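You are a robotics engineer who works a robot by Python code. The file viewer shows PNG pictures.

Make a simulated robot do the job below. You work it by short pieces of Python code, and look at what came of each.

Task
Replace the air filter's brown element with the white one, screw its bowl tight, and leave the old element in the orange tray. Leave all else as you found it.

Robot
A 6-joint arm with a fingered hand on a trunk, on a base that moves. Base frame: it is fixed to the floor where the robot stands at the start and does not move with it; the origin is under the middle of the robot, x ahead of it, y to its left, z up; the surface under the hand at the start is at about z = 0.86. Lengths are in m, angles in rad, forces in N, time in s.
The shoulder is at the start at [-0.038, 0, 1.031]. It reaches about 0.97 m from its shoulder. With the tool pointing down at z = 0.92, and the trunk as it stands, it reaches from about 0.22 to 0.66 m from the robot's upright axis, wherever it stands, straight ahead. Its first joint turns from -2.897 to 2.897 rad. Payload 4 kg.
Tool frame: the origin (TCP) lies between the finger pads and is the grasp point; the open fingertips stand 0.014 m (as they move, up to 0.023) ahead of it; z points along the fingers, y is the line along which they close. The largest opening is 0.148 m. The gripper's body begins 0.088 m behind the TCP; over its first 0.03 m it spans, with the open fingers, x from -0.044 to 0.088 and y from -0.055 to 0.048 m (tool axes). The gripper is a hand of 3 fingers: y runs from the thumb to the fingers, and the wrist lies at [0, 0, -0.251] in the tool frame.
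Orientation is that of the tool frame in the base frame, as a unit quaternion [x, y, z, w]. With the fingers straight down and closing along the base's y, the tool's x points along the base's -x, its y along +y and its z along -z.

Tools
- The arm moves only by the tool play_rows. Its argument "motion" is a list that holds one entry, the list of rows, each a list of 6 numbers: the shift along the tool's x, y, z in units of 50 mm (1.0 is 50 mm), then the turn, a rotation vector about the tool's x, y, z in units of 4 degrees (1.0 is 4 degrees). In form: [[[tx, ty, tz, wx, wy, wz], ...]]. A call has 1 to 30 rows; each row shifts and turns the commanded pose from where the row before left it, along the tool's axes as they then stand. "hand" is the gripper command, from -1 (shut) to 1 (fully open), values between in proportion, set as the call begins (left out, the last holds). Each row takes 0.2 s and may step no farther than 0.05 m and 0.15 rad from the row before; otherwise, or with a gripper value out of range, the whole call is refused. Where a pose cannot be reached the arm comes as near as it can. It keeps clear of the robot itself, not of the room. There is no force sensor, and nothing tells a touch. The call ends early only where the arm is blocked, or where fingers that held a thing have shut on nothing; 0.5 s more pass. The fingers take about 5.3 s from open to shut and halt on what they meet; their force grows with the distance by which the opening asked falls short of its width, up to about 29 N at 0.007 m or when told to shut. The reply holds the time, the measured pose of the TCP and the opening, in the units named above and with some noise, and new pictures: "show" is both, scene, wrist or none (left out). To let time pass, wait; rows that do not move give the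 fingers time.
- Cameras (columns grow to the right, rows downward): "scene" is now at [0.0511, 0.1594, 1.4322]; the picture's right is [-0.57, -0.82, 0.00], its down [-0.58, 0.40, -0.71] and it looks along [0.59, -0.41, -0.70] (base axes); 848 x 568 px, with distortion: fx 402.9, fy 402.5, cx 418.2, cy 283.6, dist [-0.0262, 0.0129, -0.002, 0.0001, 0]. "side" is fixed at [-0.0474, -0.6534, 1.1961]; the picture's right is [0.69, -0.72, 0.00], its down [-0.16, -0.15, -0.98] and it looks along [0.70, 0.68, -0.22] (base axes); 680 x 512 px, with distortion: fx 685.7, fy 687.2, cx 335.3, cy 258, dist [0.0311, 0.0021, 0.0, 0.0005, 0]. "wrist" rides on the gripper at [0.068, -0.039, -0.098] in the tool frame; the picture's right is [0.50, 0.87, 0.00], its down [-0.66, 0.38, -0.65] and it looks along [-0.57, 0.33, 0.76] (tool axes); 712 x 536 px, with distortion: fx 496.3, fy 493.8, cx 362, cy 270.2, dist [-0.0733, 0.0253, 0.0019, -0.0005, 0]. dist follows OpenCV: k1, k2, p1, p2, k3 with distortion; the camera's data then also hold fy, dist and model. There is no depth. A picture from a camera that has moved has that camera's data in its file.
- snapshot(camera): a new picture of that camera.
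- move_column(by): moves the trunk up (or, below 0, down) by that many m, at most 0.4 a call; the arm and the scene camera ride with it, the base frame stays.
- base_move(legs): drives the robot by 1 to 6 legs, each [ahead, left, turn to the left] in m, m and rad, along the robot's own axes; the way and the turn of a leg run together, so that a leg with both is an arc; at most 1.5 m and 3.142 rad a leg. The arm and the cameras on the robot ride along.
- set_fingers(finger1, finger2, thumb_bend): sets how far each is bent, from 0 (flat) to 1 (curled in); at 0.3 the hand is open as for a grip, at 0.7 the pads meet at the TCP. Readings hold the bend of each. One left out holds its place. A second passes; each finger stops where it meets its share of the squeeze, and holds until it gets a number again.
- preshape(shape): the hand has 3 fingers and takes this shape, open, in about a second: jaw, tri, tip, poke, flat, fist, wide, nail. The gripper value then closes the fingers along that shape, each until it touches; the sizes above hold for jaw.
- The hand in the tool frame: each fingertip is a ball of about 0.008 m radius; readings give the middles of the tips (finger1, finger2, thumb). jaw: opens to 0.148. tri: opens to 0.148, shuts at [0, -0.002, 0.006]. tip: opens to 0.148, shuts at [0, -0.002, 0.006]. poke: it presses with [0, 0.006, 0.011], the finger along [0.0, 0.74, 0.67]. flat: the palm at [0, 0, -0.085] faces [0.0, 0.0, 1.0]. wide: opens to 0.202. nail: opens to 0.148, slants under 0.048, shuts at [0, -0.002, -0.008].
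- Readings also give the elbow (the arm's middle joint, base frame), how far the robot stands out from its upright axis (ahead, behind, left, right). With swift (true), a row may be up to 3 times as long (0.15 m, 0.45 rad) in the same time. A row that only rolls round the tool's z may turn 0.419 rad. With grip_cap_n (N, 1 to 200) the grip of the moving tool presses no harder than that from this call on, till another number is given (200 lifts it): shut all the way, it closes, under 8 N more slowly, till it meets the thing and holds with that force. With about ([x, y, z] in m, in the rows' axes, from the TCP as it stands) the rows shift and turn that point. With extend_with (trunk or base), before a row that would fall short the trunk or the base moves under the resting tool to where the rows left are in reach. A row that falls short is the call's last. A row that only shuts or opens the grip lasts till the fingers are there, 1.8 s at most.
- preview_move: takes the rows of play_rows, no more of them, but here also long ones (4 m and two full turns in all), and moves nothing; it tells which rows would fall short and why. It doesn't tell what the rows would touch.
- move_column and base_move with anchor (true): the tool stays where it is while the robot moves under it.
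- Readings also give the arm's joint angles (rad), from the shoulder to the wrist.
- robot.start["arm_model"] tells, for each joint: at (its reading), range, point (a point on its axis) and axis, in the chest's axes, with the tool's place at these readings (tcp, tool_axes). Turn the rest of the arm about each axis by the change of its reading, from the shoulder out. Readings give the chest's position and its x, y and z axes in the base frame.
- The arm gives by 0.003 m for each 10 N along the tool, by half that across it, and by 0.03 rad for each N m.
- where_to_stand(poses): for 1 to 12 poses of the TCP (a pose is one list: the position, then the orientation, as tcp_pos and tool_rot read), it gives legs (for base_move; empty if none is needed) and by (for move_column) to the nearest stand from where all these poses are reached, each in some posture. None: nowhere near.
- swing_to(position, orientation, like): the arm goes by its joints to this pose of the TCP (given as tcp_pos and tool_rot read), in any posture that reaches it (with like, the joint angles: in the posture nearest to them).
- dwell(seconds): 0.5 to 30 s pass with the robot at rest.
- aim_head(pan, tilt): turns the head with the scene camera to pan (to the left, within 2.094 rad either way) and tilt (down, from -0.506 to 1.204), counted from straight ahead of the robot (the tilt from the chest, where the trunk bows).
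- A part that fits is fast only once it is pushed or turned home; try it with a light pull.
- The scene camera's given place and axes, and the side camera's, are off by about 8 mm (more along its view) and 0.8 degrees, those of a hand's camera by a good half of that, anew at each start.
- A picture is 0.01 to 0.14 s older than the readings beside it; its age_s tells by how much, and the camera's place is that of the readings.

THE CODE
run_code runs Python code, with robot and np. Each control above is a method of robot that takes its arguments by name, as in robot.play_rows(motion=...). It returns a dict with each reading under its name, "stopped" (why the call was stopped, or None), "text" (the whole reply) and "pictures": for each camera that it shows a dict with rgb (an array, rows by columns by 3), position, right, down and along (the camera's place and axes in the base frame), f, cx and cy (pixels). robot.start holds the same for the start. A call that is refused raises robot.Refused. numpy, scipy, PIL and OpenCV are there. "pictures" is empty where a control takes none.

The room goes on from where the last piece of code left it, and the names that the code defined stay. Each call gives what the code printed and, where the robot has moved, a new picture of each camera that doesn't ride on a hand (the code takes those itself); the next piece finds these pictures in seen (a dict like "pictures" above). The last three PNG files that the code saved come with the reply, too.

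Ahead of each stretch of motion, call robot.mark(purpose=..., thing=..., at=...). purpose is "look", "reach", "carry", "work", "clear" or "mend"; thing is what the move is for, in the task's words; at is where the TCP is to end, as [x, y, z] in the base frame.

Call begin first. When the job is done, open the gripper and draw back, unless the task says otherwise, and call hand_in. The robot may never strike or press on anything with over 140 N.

Request:
begin()

```text
The code runs in /workdir/runs/start0.
time_s: 0.0
tcp_pos: [0.3103, -0.1514, 1.1141]
tool_rot: [0.0, 1.0, 0.001, 0.0]
grip_width: 0.1479
shape: jaw
bend: [0.3, 0.3, 0.3]
fingertips: [[0.0703, 0.0408, 0.0058], [-0.0711, 0.0412, 0.0063], [0.001, -0.082, 0.0059]]
joint angles: [0.494, -0.176, 0.0, 1.806, 0.089, 1.347, -2.077]
elbow: [0.008, 0.0115, 1.4028]
trunk travel left (down, up): [-0.182, 0.135]
robot x, y, heading: [0.0028, -0.0026, -0.004]
stands out: [0.393, 0.312, 0.361, 0.26]
chest position: [-0.0688, -0.0, 1.0367]
chest axes: [[0.9827, 0.0, -0.1851], [0.0, 1.0, 0.0], [0.1851, 0.0, 0.9827]]
head pan, tilt: [-0.604, 0.775]
at 0 s; pictures: scene, side
```

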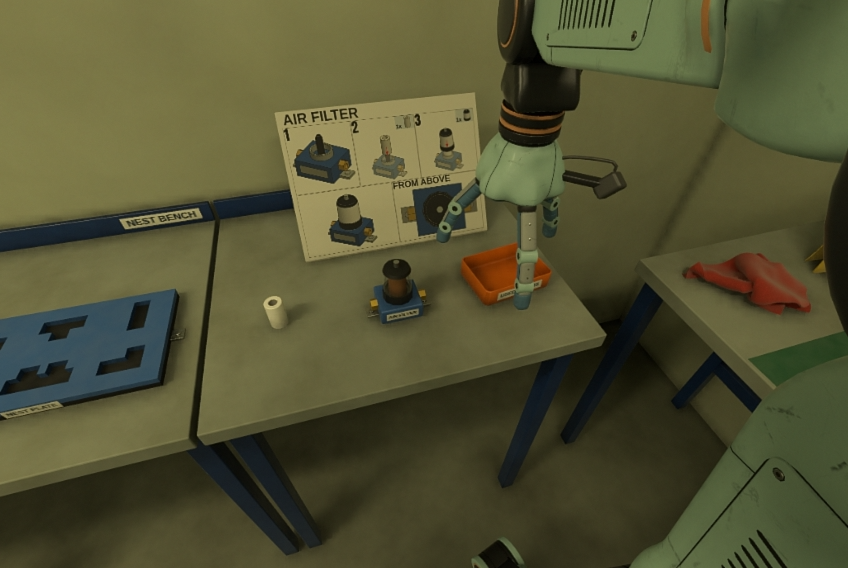

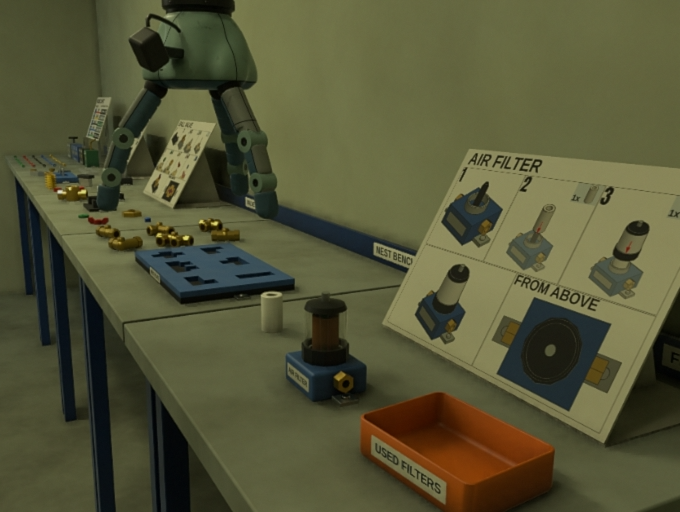

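```python
import cv2, numpy as np
from PIL import Image
print(robot.start.keys())
print(robot.start['arm_model'])
P=robot.start['pictures']
for k,v in P.items():
    print(k,{a:b for a,b in v.items() if a!='rgb'})
def crop(pic,box,s,name,gain=1.0):
    im=pic['rgb'] if isinstance(pic,dict) else pic
    x0,y0,x1,y1=box
    c=im[y0:y1,x0:x1].astype(np.float32)*gain
    c=cv2.resize(np.clip(c,0,255).astype(np.uint8),None,fx=s,fy=s,interpolation=cv2.INTER_CUBIC)
    Image.fromarray(c).save(name)
crop(P['scene'],(250,80,570,350),4,'a.png',1.5)
crop(P['side'],(240,270,400,420),7,'b.png',1.7)
crop(P['side'],(380,140,680,450),4,'c.png',1.5)
```

```text
dict_keys(['stopped', 'text', 'time_s', 'tcp_pos', 'tool_rot', 'grip_width', 'shape', 'bend', 'fingertips', 'joint angles', 'elbow', 'trunk travel left (down, up)', 'robot x, y, heading', 'stands out', 'chest position', 'chest axes', 'head pan, tilt', 'pictures', 'arm_model'])
{'at': [0.4934, -0.17645, 0.0, 1.80729, 0.08988, 1.34722, -2.07677], 'range': [[-2.86234, 2.86234], [-1.46608, 2.05949], [0.0, 0.0], [0.03491, 2.56563], [-2.86234, 2.86234], [-2.00713, 2.00713], [-3.00197, 3.00197]], 'point': [[0.03, 0.0, -0.1675], [0.03, 0.0, 0.0], [0.0126, 0.0093, 0.1106], [0.0051, 0.0134, 0.3753], [0.1043, -0.04, 0.4066], [0.3109, -0.1511, 0.3925], [0.3239, -0.1511, 0.3237]], 'axis': [[0.0, 0.0, -1.0], [0.4736, 0.8807, 0.0], [0.0, 0.0, 0.0], [0.4736, 0.8807, 0.0], [0.8791, -0.4728, -0.0599], [0.4764, 0.8746, 0.0895], [0.1852, -0.0003, -0.9827]], 'slides': [False, False, False, False, False, False, False], 'tcp': [0.3573, -0.1511, 0.1462], 'tool_axes': [[-0.9827, 0.0001, -0.1852], [0.0001, 1.0, -0.0003], [0.1852, -0.0003, -0.9827]]}
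scene {'position': array([0.0511, 0.1594, 1.4322]), 'right': array([-0.5671, -0.8236,  0.    ]), 'down': array([-0.5765,  0.397 , -0.7142]), 'along': array([ 0.5882, -0.4051, -0.6999]), 'f': 402.9, 'cx': 418.2, 'cy': 283.6, 'fy': 402.5, 'dist': array([-0.0262,  0.0129, -0.002 ,  0.0001,  0.    ]), 'model': 'radial', 'age_s': 0.117}
wrist {'position': array([ 0.2414, -0.1909,  1.2129]), 'right': array([-4.992e-01,  8.665e-01, -3.000e-04]), 'down': array([0.6562, 0.3782, 0.6531]), 'along': array([ 0.566 ,  0.3259, -0.7573]), 'f': 496.3, 'cx': 362.0, 'cy': 270.2, 'fy': 493.8, 'dist': array([-0.0733,  0.0253,  0.0019, -0.0005,  0.    ]), 'model': 'radial', 'age_s': 0.102}
side {'position': array([-0.0474, -0.6534,  1.1961]), 'right': array([ 0.6947, -0.7193,  0.    ]), 'down': array([-0.1576, -0.1522, -0.9757]), 'along': array([ 0.7018,  0.6778, -0.2191]), 'f': 685.7, 'cx': 335.3, 'cy': 258.0, 'fy': 687.2, 'dist': array([0.0311, 0.0021, 0.    , 0.0005, 0.    ]), 'model': 'radial', 'age_s': 0.118}
at 0 s; pictures: a.png, b.png, c.png
```

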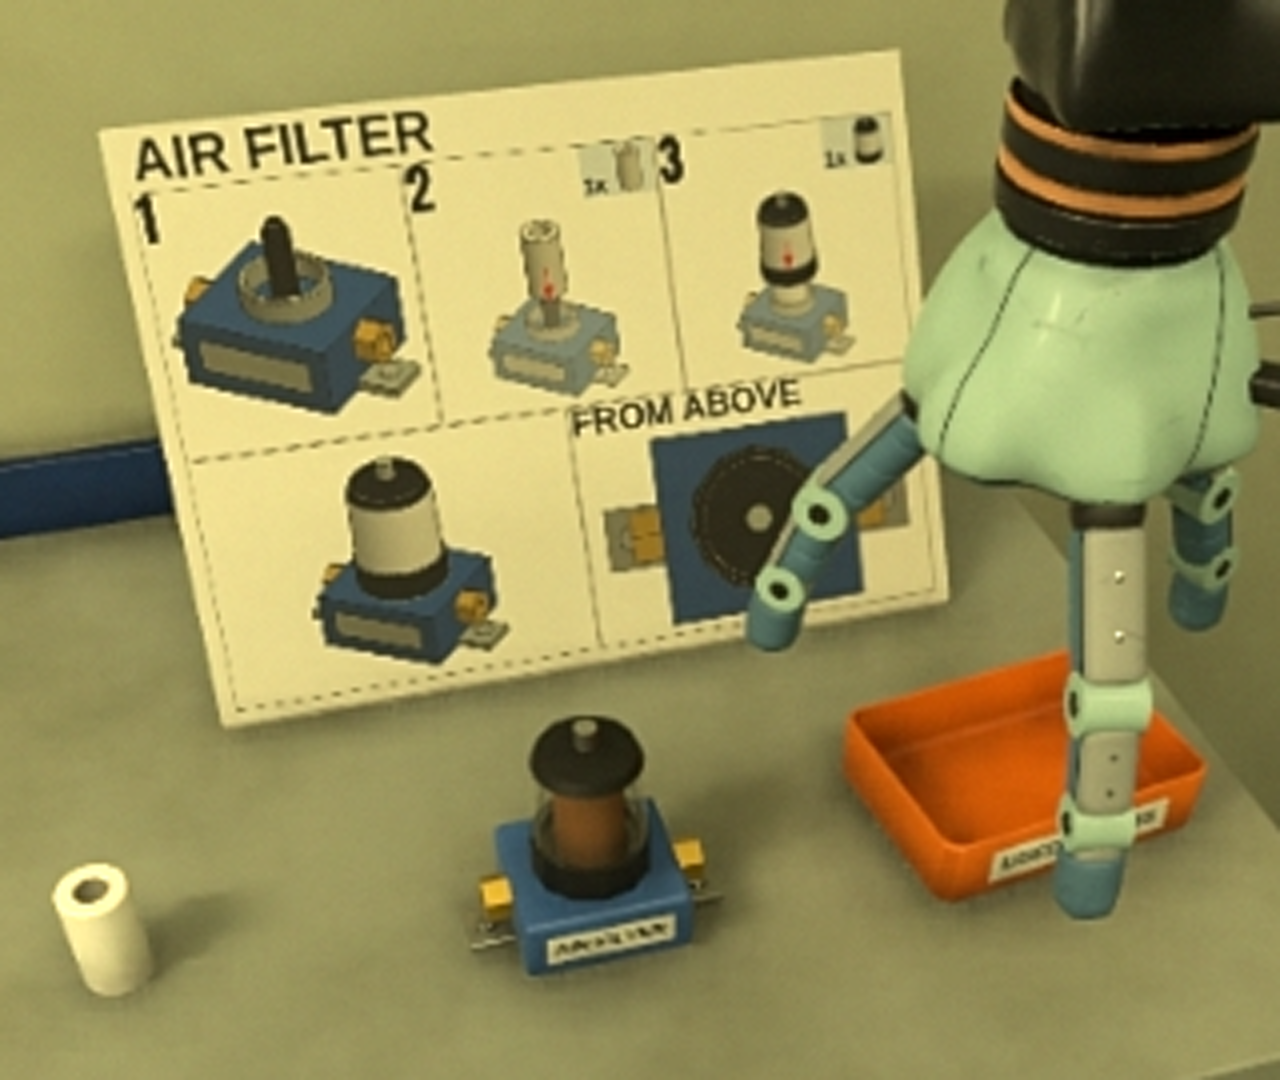

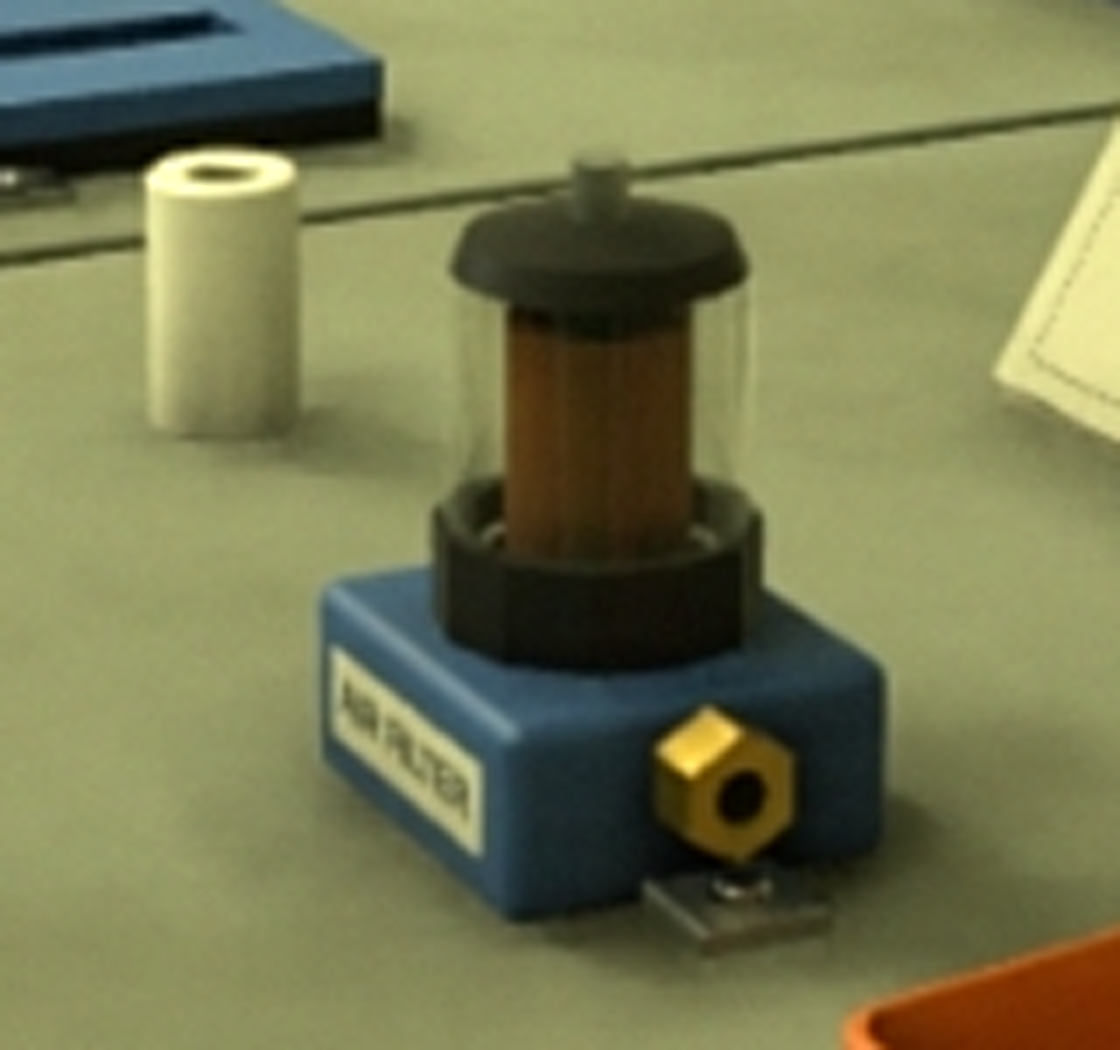

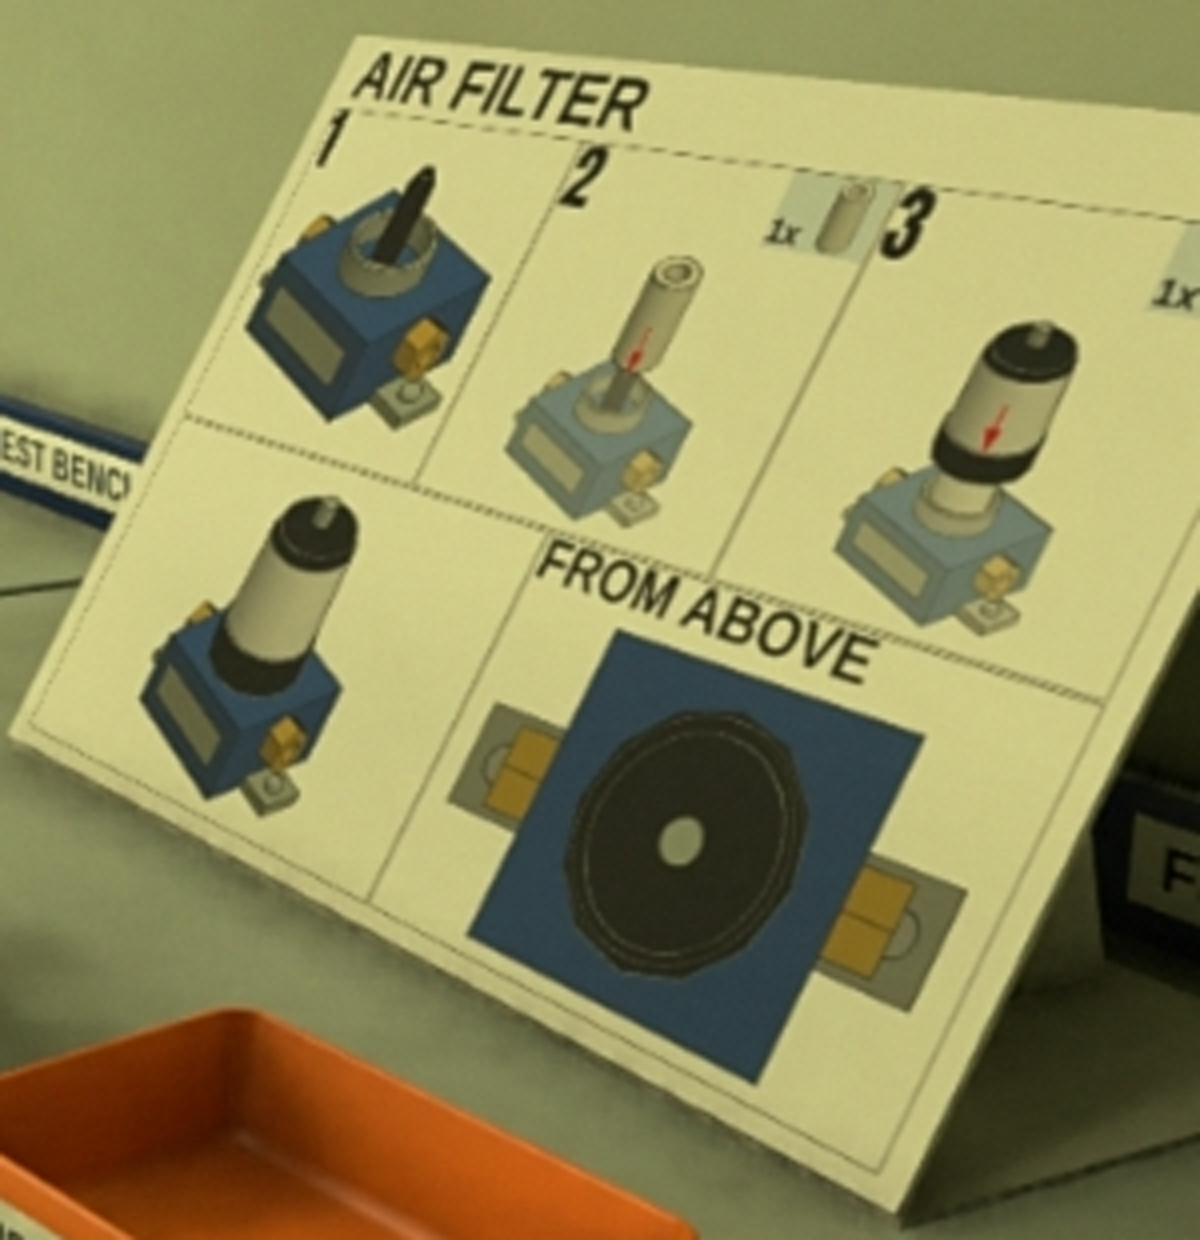

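```python
from scipy.spatial.transform import Rotation as Rot
def K(p): return np.array([[p['f'],0,p['cx']],[0,p['fy'],p['cy']],[0,0,1.]])
def ray(p,uv):
    n=cv2.undistortPoints(np.array([[uv]],float),K(p),np.array(p['dist'],float))[0,0]
    d=n[0]*np.array(p['right'])+n[1]*np.array(p['down'])+np.array(p['along'])
    return np.array(p['position'],float),d/np.linalg.norm(d)
def proj(p,X):
    X=np.atleast_2d(np.array(X,float))
    R=np.array([p['right'],p['down'],p['along']])
    c=(X-np.array(p['position']))@R.T
    uv,_=cv2.projectPoints(c,np.zeros(3),np.zeros(3),K(p),np.array(p['dist'],float))
    return uv[:,0]
def onz(p,uv,z):
    o,d=ray(p,uv); return o+d*(z-o[2])/d[2]
def tri(obs):
    A=np.zeros((3,3));b=np.zeros(3);rs=[ray(p,uv) for p,uv in obs]
    for o,d in rs:
        M=np.eye(3)-np.outer(d,d);A+=M;b+=M@o
    X=np.linalg.solve(A,b)
    return X,[np.linalg.norm(np.cross(X-o,d)) for o,d in rs]
def c2p(box,s,xy): return (box[0]+(xy[0]+.5)/s-.5, box[1]+(xy[1]+.5)/s-.5)
np.set_printoptions(precision=4,suppress=True)
S=lambda x,y:c2p((250,80),4,(x,y)); D=lambda x,y:c2p((240,270),7,(x,y))
print('knob',tri([(P['scene'],S(585,727)),(P['side'],D(600,158))]))
print('white top',tri([(P['scene'],S(91,890)),(P['side'],D(221,172))]))
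print('box front right bottom',tri([(P['scene'],S(692,942)),(P['side'],D(515,920))]))
print('box front right top',tri([(P['scene'],S(690,897)),(P['side'],D(515,735))]))
print('box front left top',tri([(P['scene'],S(523,930)),(P['side'],D(323,590))]))
print('card bl',tri([(P['scene'],S(224,727)),(P['side'],D(997,378))]))
Image.fromarray(P['wrist']['rgb']).save('a.png')
```

```text
knob (array([ 0.5018, -0.1044,  0.9787]), [np.float64(0.0025652332810195406), np.float64(0.00256523328101915)])
white top (array([0.5909, 0.0974, 0.9194]), [np.float64(0.002143731005481331), np.float64(0.0021437310054811935)])
box front right bottom (array([ 0.4566, -0.1294,  0.8649]), [np.float64(0.0022016262408502537), np.float64(0.0022016262408504914)])
box front right top (array([ 0.4574, -0.1286,  0.896 ]), [np.float64(0.0024925711031248184), np.float64(0.0024925711031250925)])
box front left top (array([ 0.4823, -0.0556,  0.8957]), [np.float64(0.0015692737179337402), np.float64(0.001569273717934141)])
card bl (array([ 0.7199, -0.0096,  0.8677]), [np.float64(0.002143923152511708), np.float64(0.0021439231525114647)])
at 0 s; pictures: a.png
```

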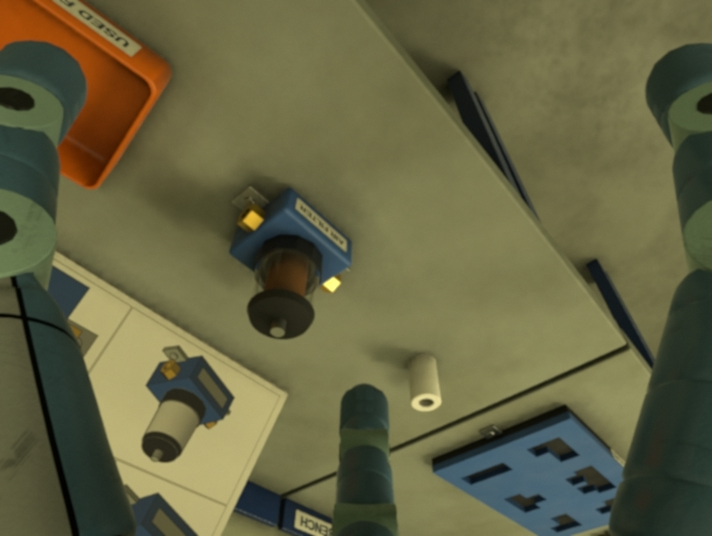

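```python
crop(P['wrist'],(210,170,460,430),5,'a.png',1.5)
crop(P['scene'],(350,240,450,340),10,'b.png',1.7)
crop(P['side'],(80,0,320,240),5,'c.png',1.9)
```

```text
at 0 s; pictures: a.png, b.png, c.png
```

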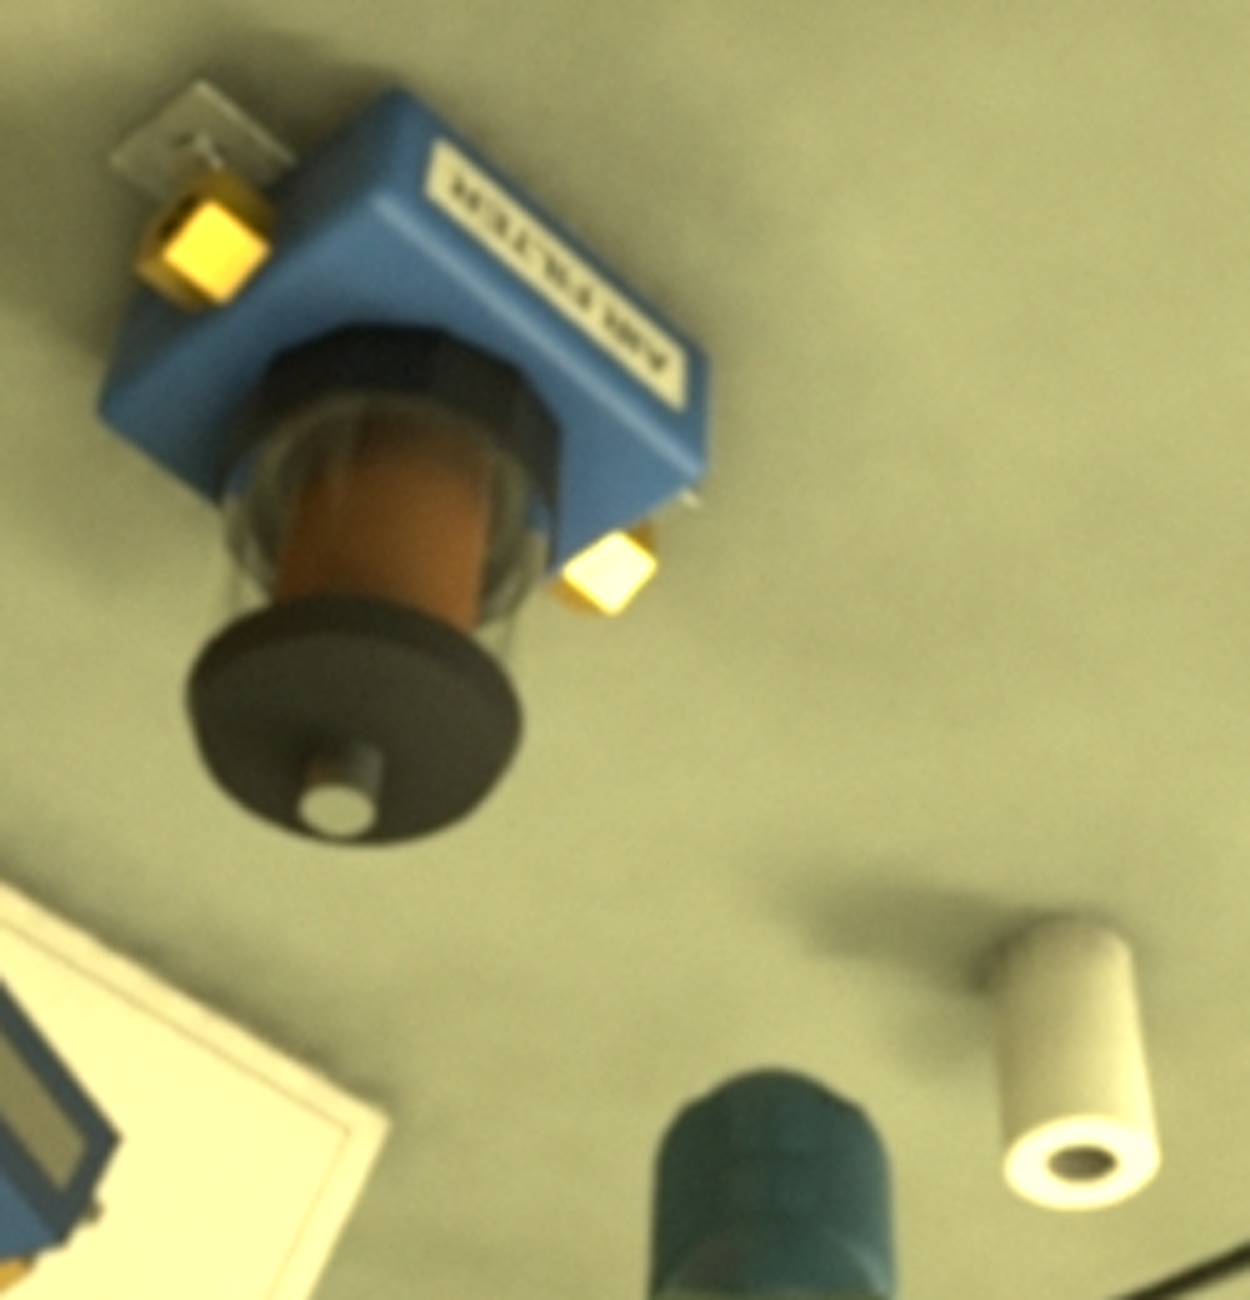

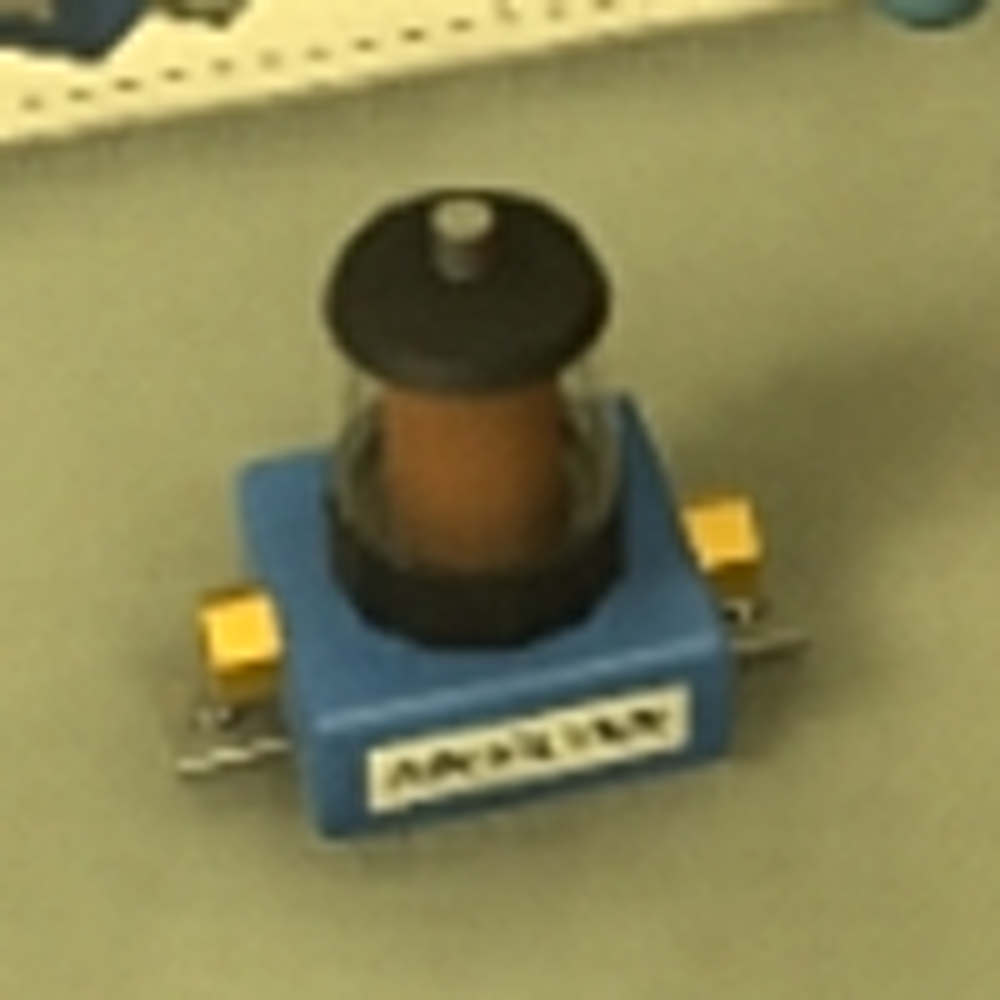

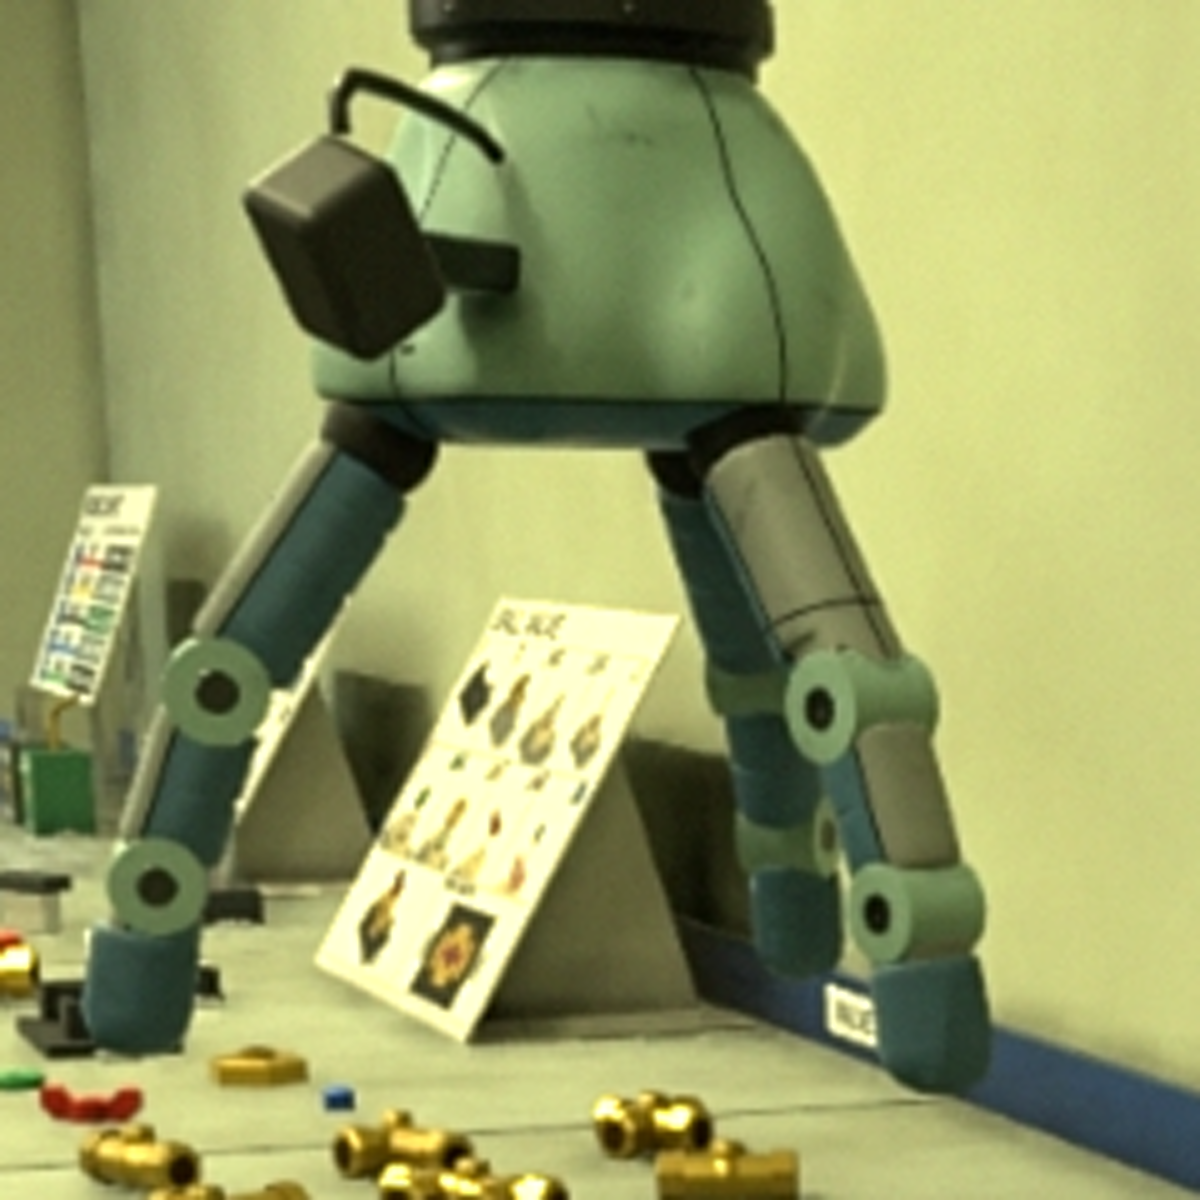

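```python
W=lambda x,y:c2p((210,170),5,(x,y)); S2=lambda x,y:c2p((350,240),10,(x,y))
print('knob',tri([(P['scene'],S2(463,217)),(P['side'],D(600,158)),(P['wrist'],W(337,809))]))
print('white top',tri([(P['scene'],S(91,890)),(P['side'],D(221,172)),(P['wrist'],W(1082,1162))]))
print('card bl',tri([(P['scene'],S(224,727)),(P['side'],D(997,378)),(P['wrist'],W(389,1120))]))
print('box frb',tri([(P['scene'],S2(730,760)),(P['side'],D(515,920)),(P['wrist'],W(400,88))]))
r=robot.snapshot(camera='wrist'); print(r.keys()); print(r['text'])
for i in range(5):
    r=robot.snapshot(camera='wrist'); p=r['pictures']['wrist']; print(r.get('tcp_pos'),r.get('tool_rot'),r.get('time_s'),p['position'],p['along'],p['right'])
```

```text
knob (array([ 0.5011, -0.1076,  0.9771]), [np.float64(0.0036265520357995173), np.float64(0.004238790645350775), np.float64(0.00515131980098201)])
white top (array([0.5922, 0.0944, 0.9158]), [np.float64(0.0033953173332936424), np.float64(0.005607987888712523), np.float64(0.007224011812588683)])
card bl (array([ 0.7196, -0.0133,  0.8654]), [np.float64(0.00398851967817013), np.float64(0.0048931974952978775), np.float64(0.007099665310274913)])
box frb (array([ 0.4555, -0.1322,  0.864 ]), [np.float64(0.0039228352612884826), np.float64(0.0034928525863832274), np.float64(0.0044379291786072654)])
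dict_keys(['stopped', 'text', 'taken', 'pictures'])
taken
None None None [ 0.2414 -0.1909  1.2129] [ 0.566   0.3259 -0.7573] [-0.4992  0.8665 -0.0003]
None None None [ 0.2414 -0.1909  1.2129] [ 0.566   0.3259 -0.7573] [-0.4992  0.8665 -0.0003]
None None None [ 0.2414 -0.1909  1.2129] [ 0.566   0.3259 -0.7573] [-0.4992  0.8665 -0.0003]
None None None [ 0.2414 -0.1909  1.2129] [ 0.566   0.3259 -0.7573] [-0.4992  0.8665 -0.0003]
None None None [ 0.2414 -0.1909  1.2129] [ 0.566   0.3259 -0.7573] [-0.4992  0.8665 -0.0003]
at 0 s; pictures: none, as the robot has not moved
```

```python
R0=Rot.from_matrix(np.diag([-1.,1,-1]))
def Rpsi(psi): return R0*Rot.from_rotvec([0,0,psi])
cmd={'p':np.array([0.3100,-0.1512,1.1141]),'psi':0.0}
LOG=[]
def mkrows(way,start=None):
    # way: list of (pos,psi) per row
    p=(start or cmd)['p'].copy(); psi=(start or cmd)['psi']; rows=[]
    for q,a in way:
        d=Rpsi(psi).inv().apply(np.array(q)-p)/0.05
        rows.append([float(d[0]),float(d[1]),float(d[2]),0.,0.,float(np.degrees(a-psi)/4)])
        p=np.array(q,float);psi=a
    return rows
def line(p0,a0,p1,a1,n):
    p0=np.array(p0,float);p1=np.array(p1,float)
    return [(p0+(p1-p0)*i/n,a0+(a1-a0)*i/n) for i in range(1,n+1)]
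def report(r):
    Rm=Rot.from_quat(r['tool_rot']); e=(Rpsi(cmd['psi']).inv()*Rm).as_rotvec(); eb=Rpsi(cmd['psi']).apply(e)
    print('t',r['time_s'],'stop',r['stopped'],'tcp',np.array(r['tcp_pos']),'err mm',np.round((np.array(r['tcp_pos'])-cmd['p'])*1000,1),'psi',round(cmd['psi'],3),'tilt(base)',eb[:2],'roll err',round(e[2],4),'w',r['grip_width'])
    print('   q',r['joint angles'],'bend',r['bend'],'tips',r['fingertips'])
def go(way,hand=None,show='none',**kw):
    global last
    rows=mkrows(way)
    if hand is not None: kw['hand']=float(hand)
    if show!='none': kw['show']=show
    r=robot.play_rows(motion=[rows],**kw)
    cmd['p']=np.array(way[-1][0],float);cmd['psi']=way[-1][1]
    last=r; LOG.append((dict(p=cmd['p'].copy(),psi=cmd['psi']),r)); report(r)
    if r['stopped']: print(r['text'])
    return r
def hv(w): return 2*w/0.148-1
def snap(cam,n=4):
    ps=[robot.snapshot(camera=cam)['pictures'][cam] for _ in range(n)]
    p=dict(ps[-1]); p['rgb']=np.mean([q['rgb'].astype(np.float32) for q in ps],0); return p
def snapall(n=4): return {c:snap(c,n) for c in ('scene','side','wrist')}
r=robot.preview_move(motion=[mkrows([([0.48,-0.113,1.07],2.3),([0.501,-0.108,1.015],4.5),([0.501,-0.108,0.945],4.5),([0.501,-0.108,0.945],2),([0.501,-0.108,0.945],-1.0)])])
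print(r['text'])
```

```text
every row is in reach
fingertips at the last pose, as now bent (base frame): [[0.429, -0.146, 0.939], [0.505, -0.026, 0.939], [0.571, -0.152, 0.939]]
at 0 s; pictures: scene, side
```

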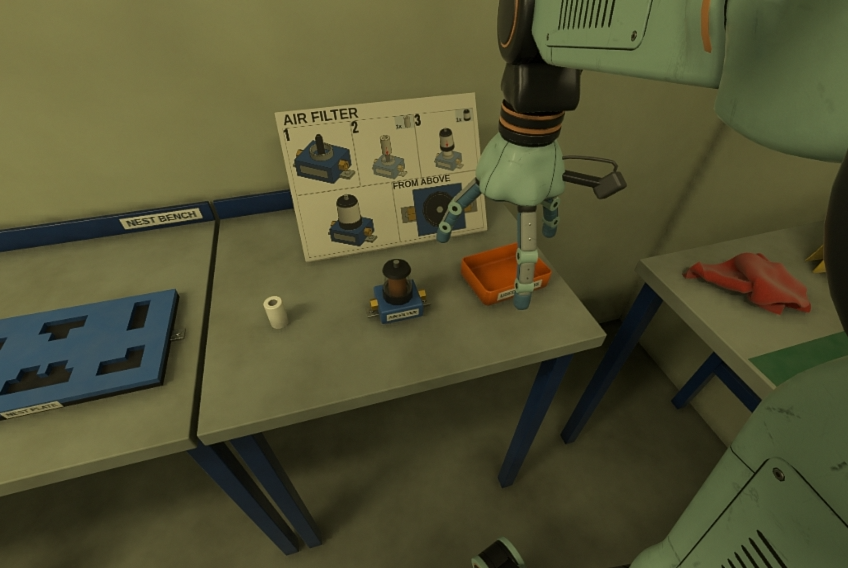

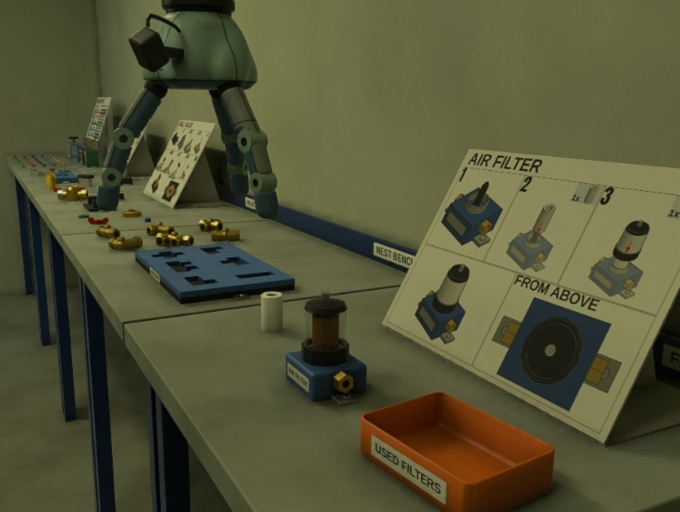

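```python
V=[snapall()]
robot.mark(purpose='reach',thing="air filter's bowl",at=[0.501,-0.108,0.945])
r=go(line(cmd['p'],0,[0.482,-0.112,1.045],2.3,16),hand=hv(0.11))
V.append(snapall())
crop(V[-1]['wrist'],(0,0,712,536),2,'a.png',1.5)
```

```text
t 3.7 stop None tcp [ 0.481  -0.1102  1.0454] err mm [-1.   1.8  0.4] psi 2.3 tilt(base) [0.0018 0.0008] roll err 0.0029 w 0.1062
   q [0.237, 0.244, 0.0, 1.428, 0.047, 1.29, 0.485] bend [0.4, 0.4, 0.42] tips [[0.0545, 0.0312, 0.0062], [-0.0538, 0.0312, 0.006], [-0.0005, -0.0625, 0.0066]]
at 4 s; pictures: scene, side, a.png
```

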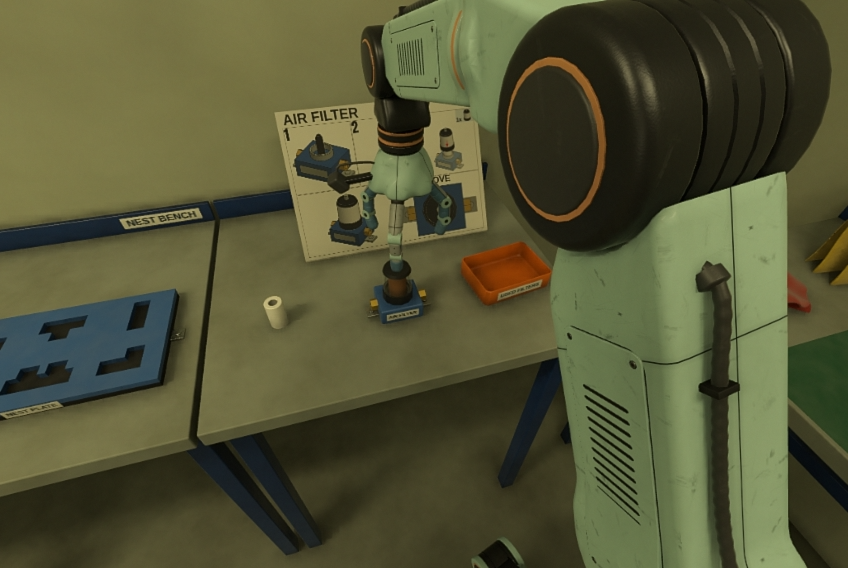

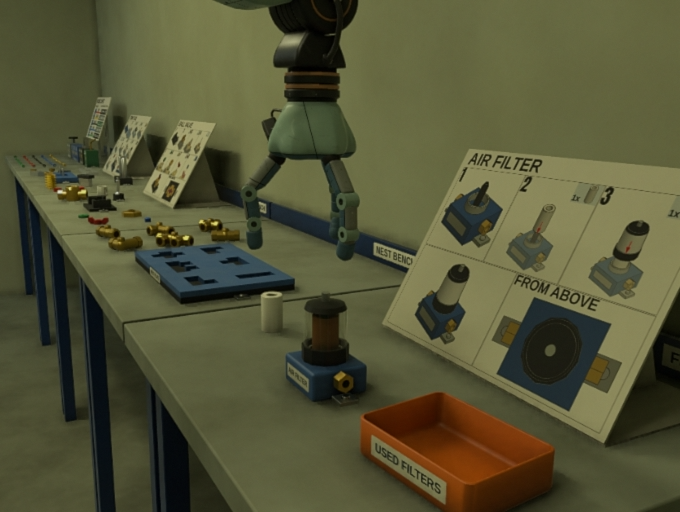

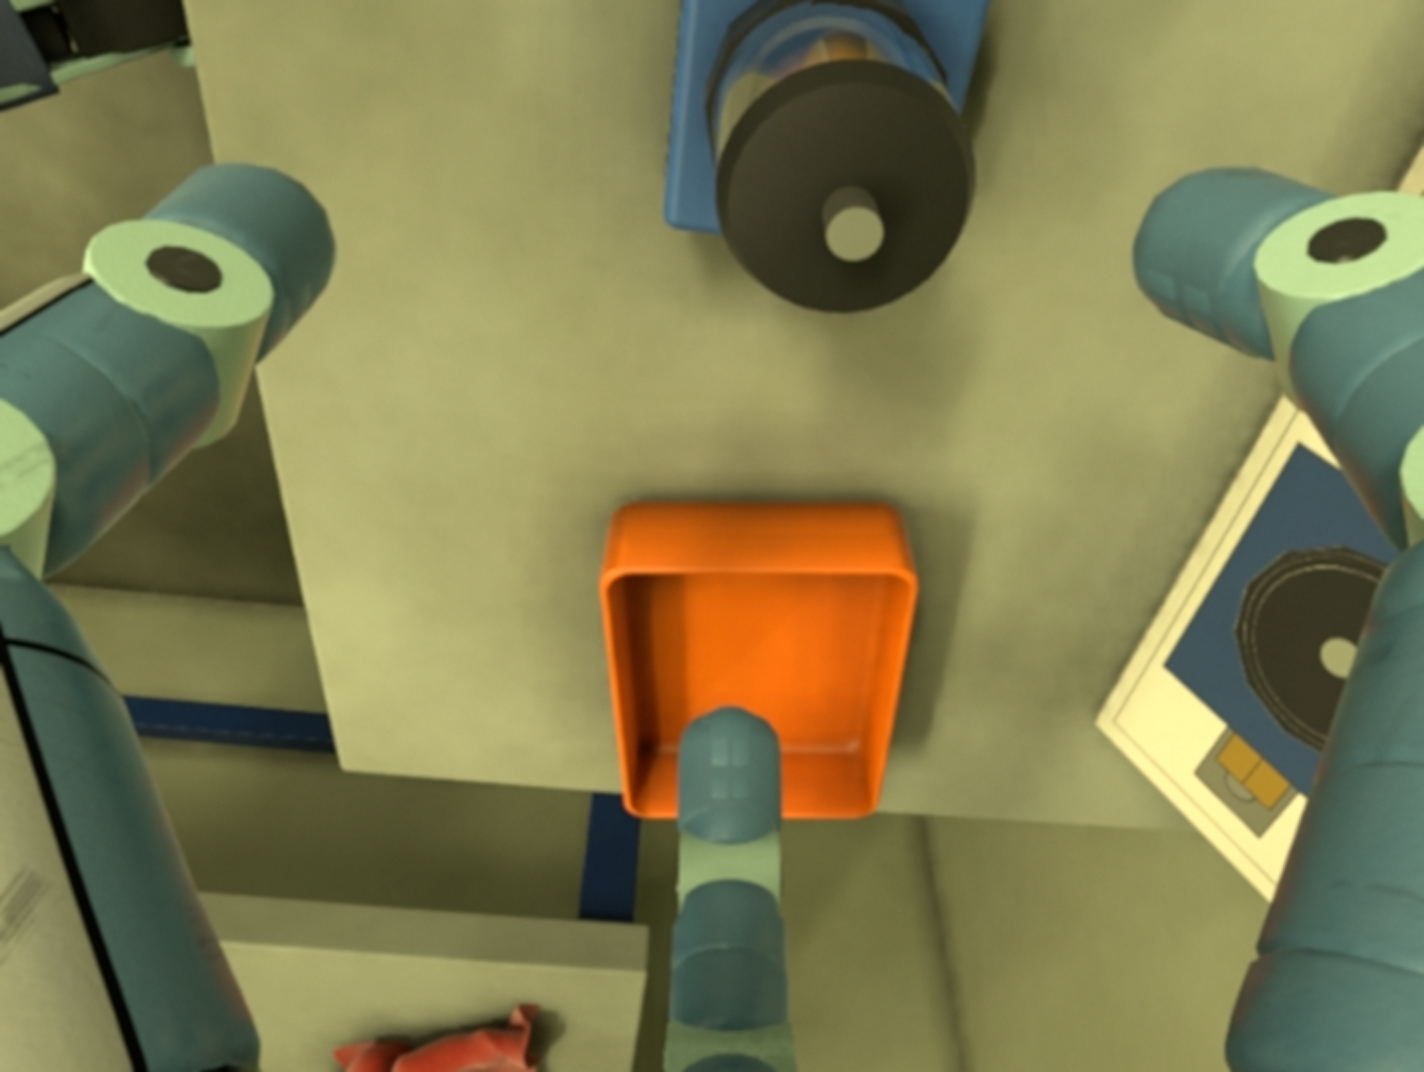

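```python
F=lambda x,y:c2p((0,0),2,(x,y))
print(last['text'])
print({a:b for a,b in V[1]['wrist'].items() if a!='rgb'})
print(tri([(P['wrist'],W(337,809)),(V[1]['wrist'],F(854,233))]))
for z in (0.972,0.975,0.978): print(onz(V[1]['wrist'],F(854,233),z))
print(tri([(P['scene'],S2(463,217)),(P['side'],D(600,158)),(P['wrist'],W(337,809)),(V[1]['wrist'],F(854,233))]))
```

```text
time_s: 3.7
tcp_pos: [0.481, -0.1102, 1.0454]
tool_rot: [0.913, 0.407, 0.0, -0.001]
grip_width: 0.1062
shape: jaw
bend: [0.4, 0.4, 0.42]
fingertips: [[0.0545, 0.0312, 0.0062], [-0.0538, 0.0312, 0.006], [-0.0005, -0.0625, 0.0066]]
joint angles: [0.237, 0.244, 0.0, 1.428, 0.047, 1.29, 0.485]
elbow: [0.1483, -0.0312, 1.3554]
joints allow a turn about the tool's z of: [2.443, -3.491]
trunk travel left (down, up): [-0.182, 0.135]
robot x, y, heading: [0.0028, -0.0026, -0.004]
stands out: [0.563, 0.312, 0.361, 0.26]
chest position: [-0.069, -0.0, 1.0367]
chest axes: [[0.9828, 0.0, -0.1849], [0.0, 1.0, 0.0], [0.1849, 0.0, 0.9828]]
head pan, tilt: [-0.604, 0.775]
{'position': array([ 0.4971, -0.0346,  1.1431]), 'right': array([ 0.9783, -0.2071, -0.0019]), 'down': array([-0.1557, -0.7415,  0.6527]), 'along': array([-0.1365, -0.6383, -0.7576]), 'f': 496.3, 'cx': 362.0, 'cy': 270.2, 'fy': 493.8, 'dist': array([-0.0733,  0.0253,  0.0019, -0.0005,  0.    ]), 'model': 'radial', 'age_s': 0.119}
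(array([ 0.5041, -0.1112,  0.9711]), [np.float64(0.0006138809514678496), np.float64(0.0006138809514678162)])
[ 0.5045 -0.1113  0.972 ]
[ 0.5043 -0.11    0.975 ]
[ 0.5042 -0.1086  0.978 ]
(array([ 0.5025, -0.1079,  0.9767]), [np.float64(0.003560193223676241), np.float64(0.004622724440160042), np.float64(0.005099202261277266), np.float64(0.0021558842518779415)])
at 4 s; pictures: none, as the robot has not moved
```

```python
robot.mark(purpose='reach',thing="air filter's bowl",at=[0.504,-0.110,0.94])
r=go(line(cmd['p'],cmd['psi'],[0.504,-0.111,0.995],4.6,16))
V.append(snapall())
crop(V[-1]['wrist'],(0,0,712,536),2,'a.png',1.5)
crop(V[-1]['side'],(230,190,430,410),5,'b.png',1.7)
```

```text
t 7.3 stop None tcp [ 0.506  -0.1107  0.9956] err mm [2.  0.3 0.6] psi 4.6 tilt(base) [0. 0.] roll err 0.0048 w 0.1062
   q [0.22, 0.337, 0.0, 1.426, 0.044, 1.196, 2.803] bend [0.4, 0.4, 0.42] tips [[0.0545, 0.0312, 0.0062], [-0.0538, 0.0312, 0.006], [-0.0005, -0.0625, 0.0066]]
at 7 s; pictures: scene, side, a.png, b.png
```

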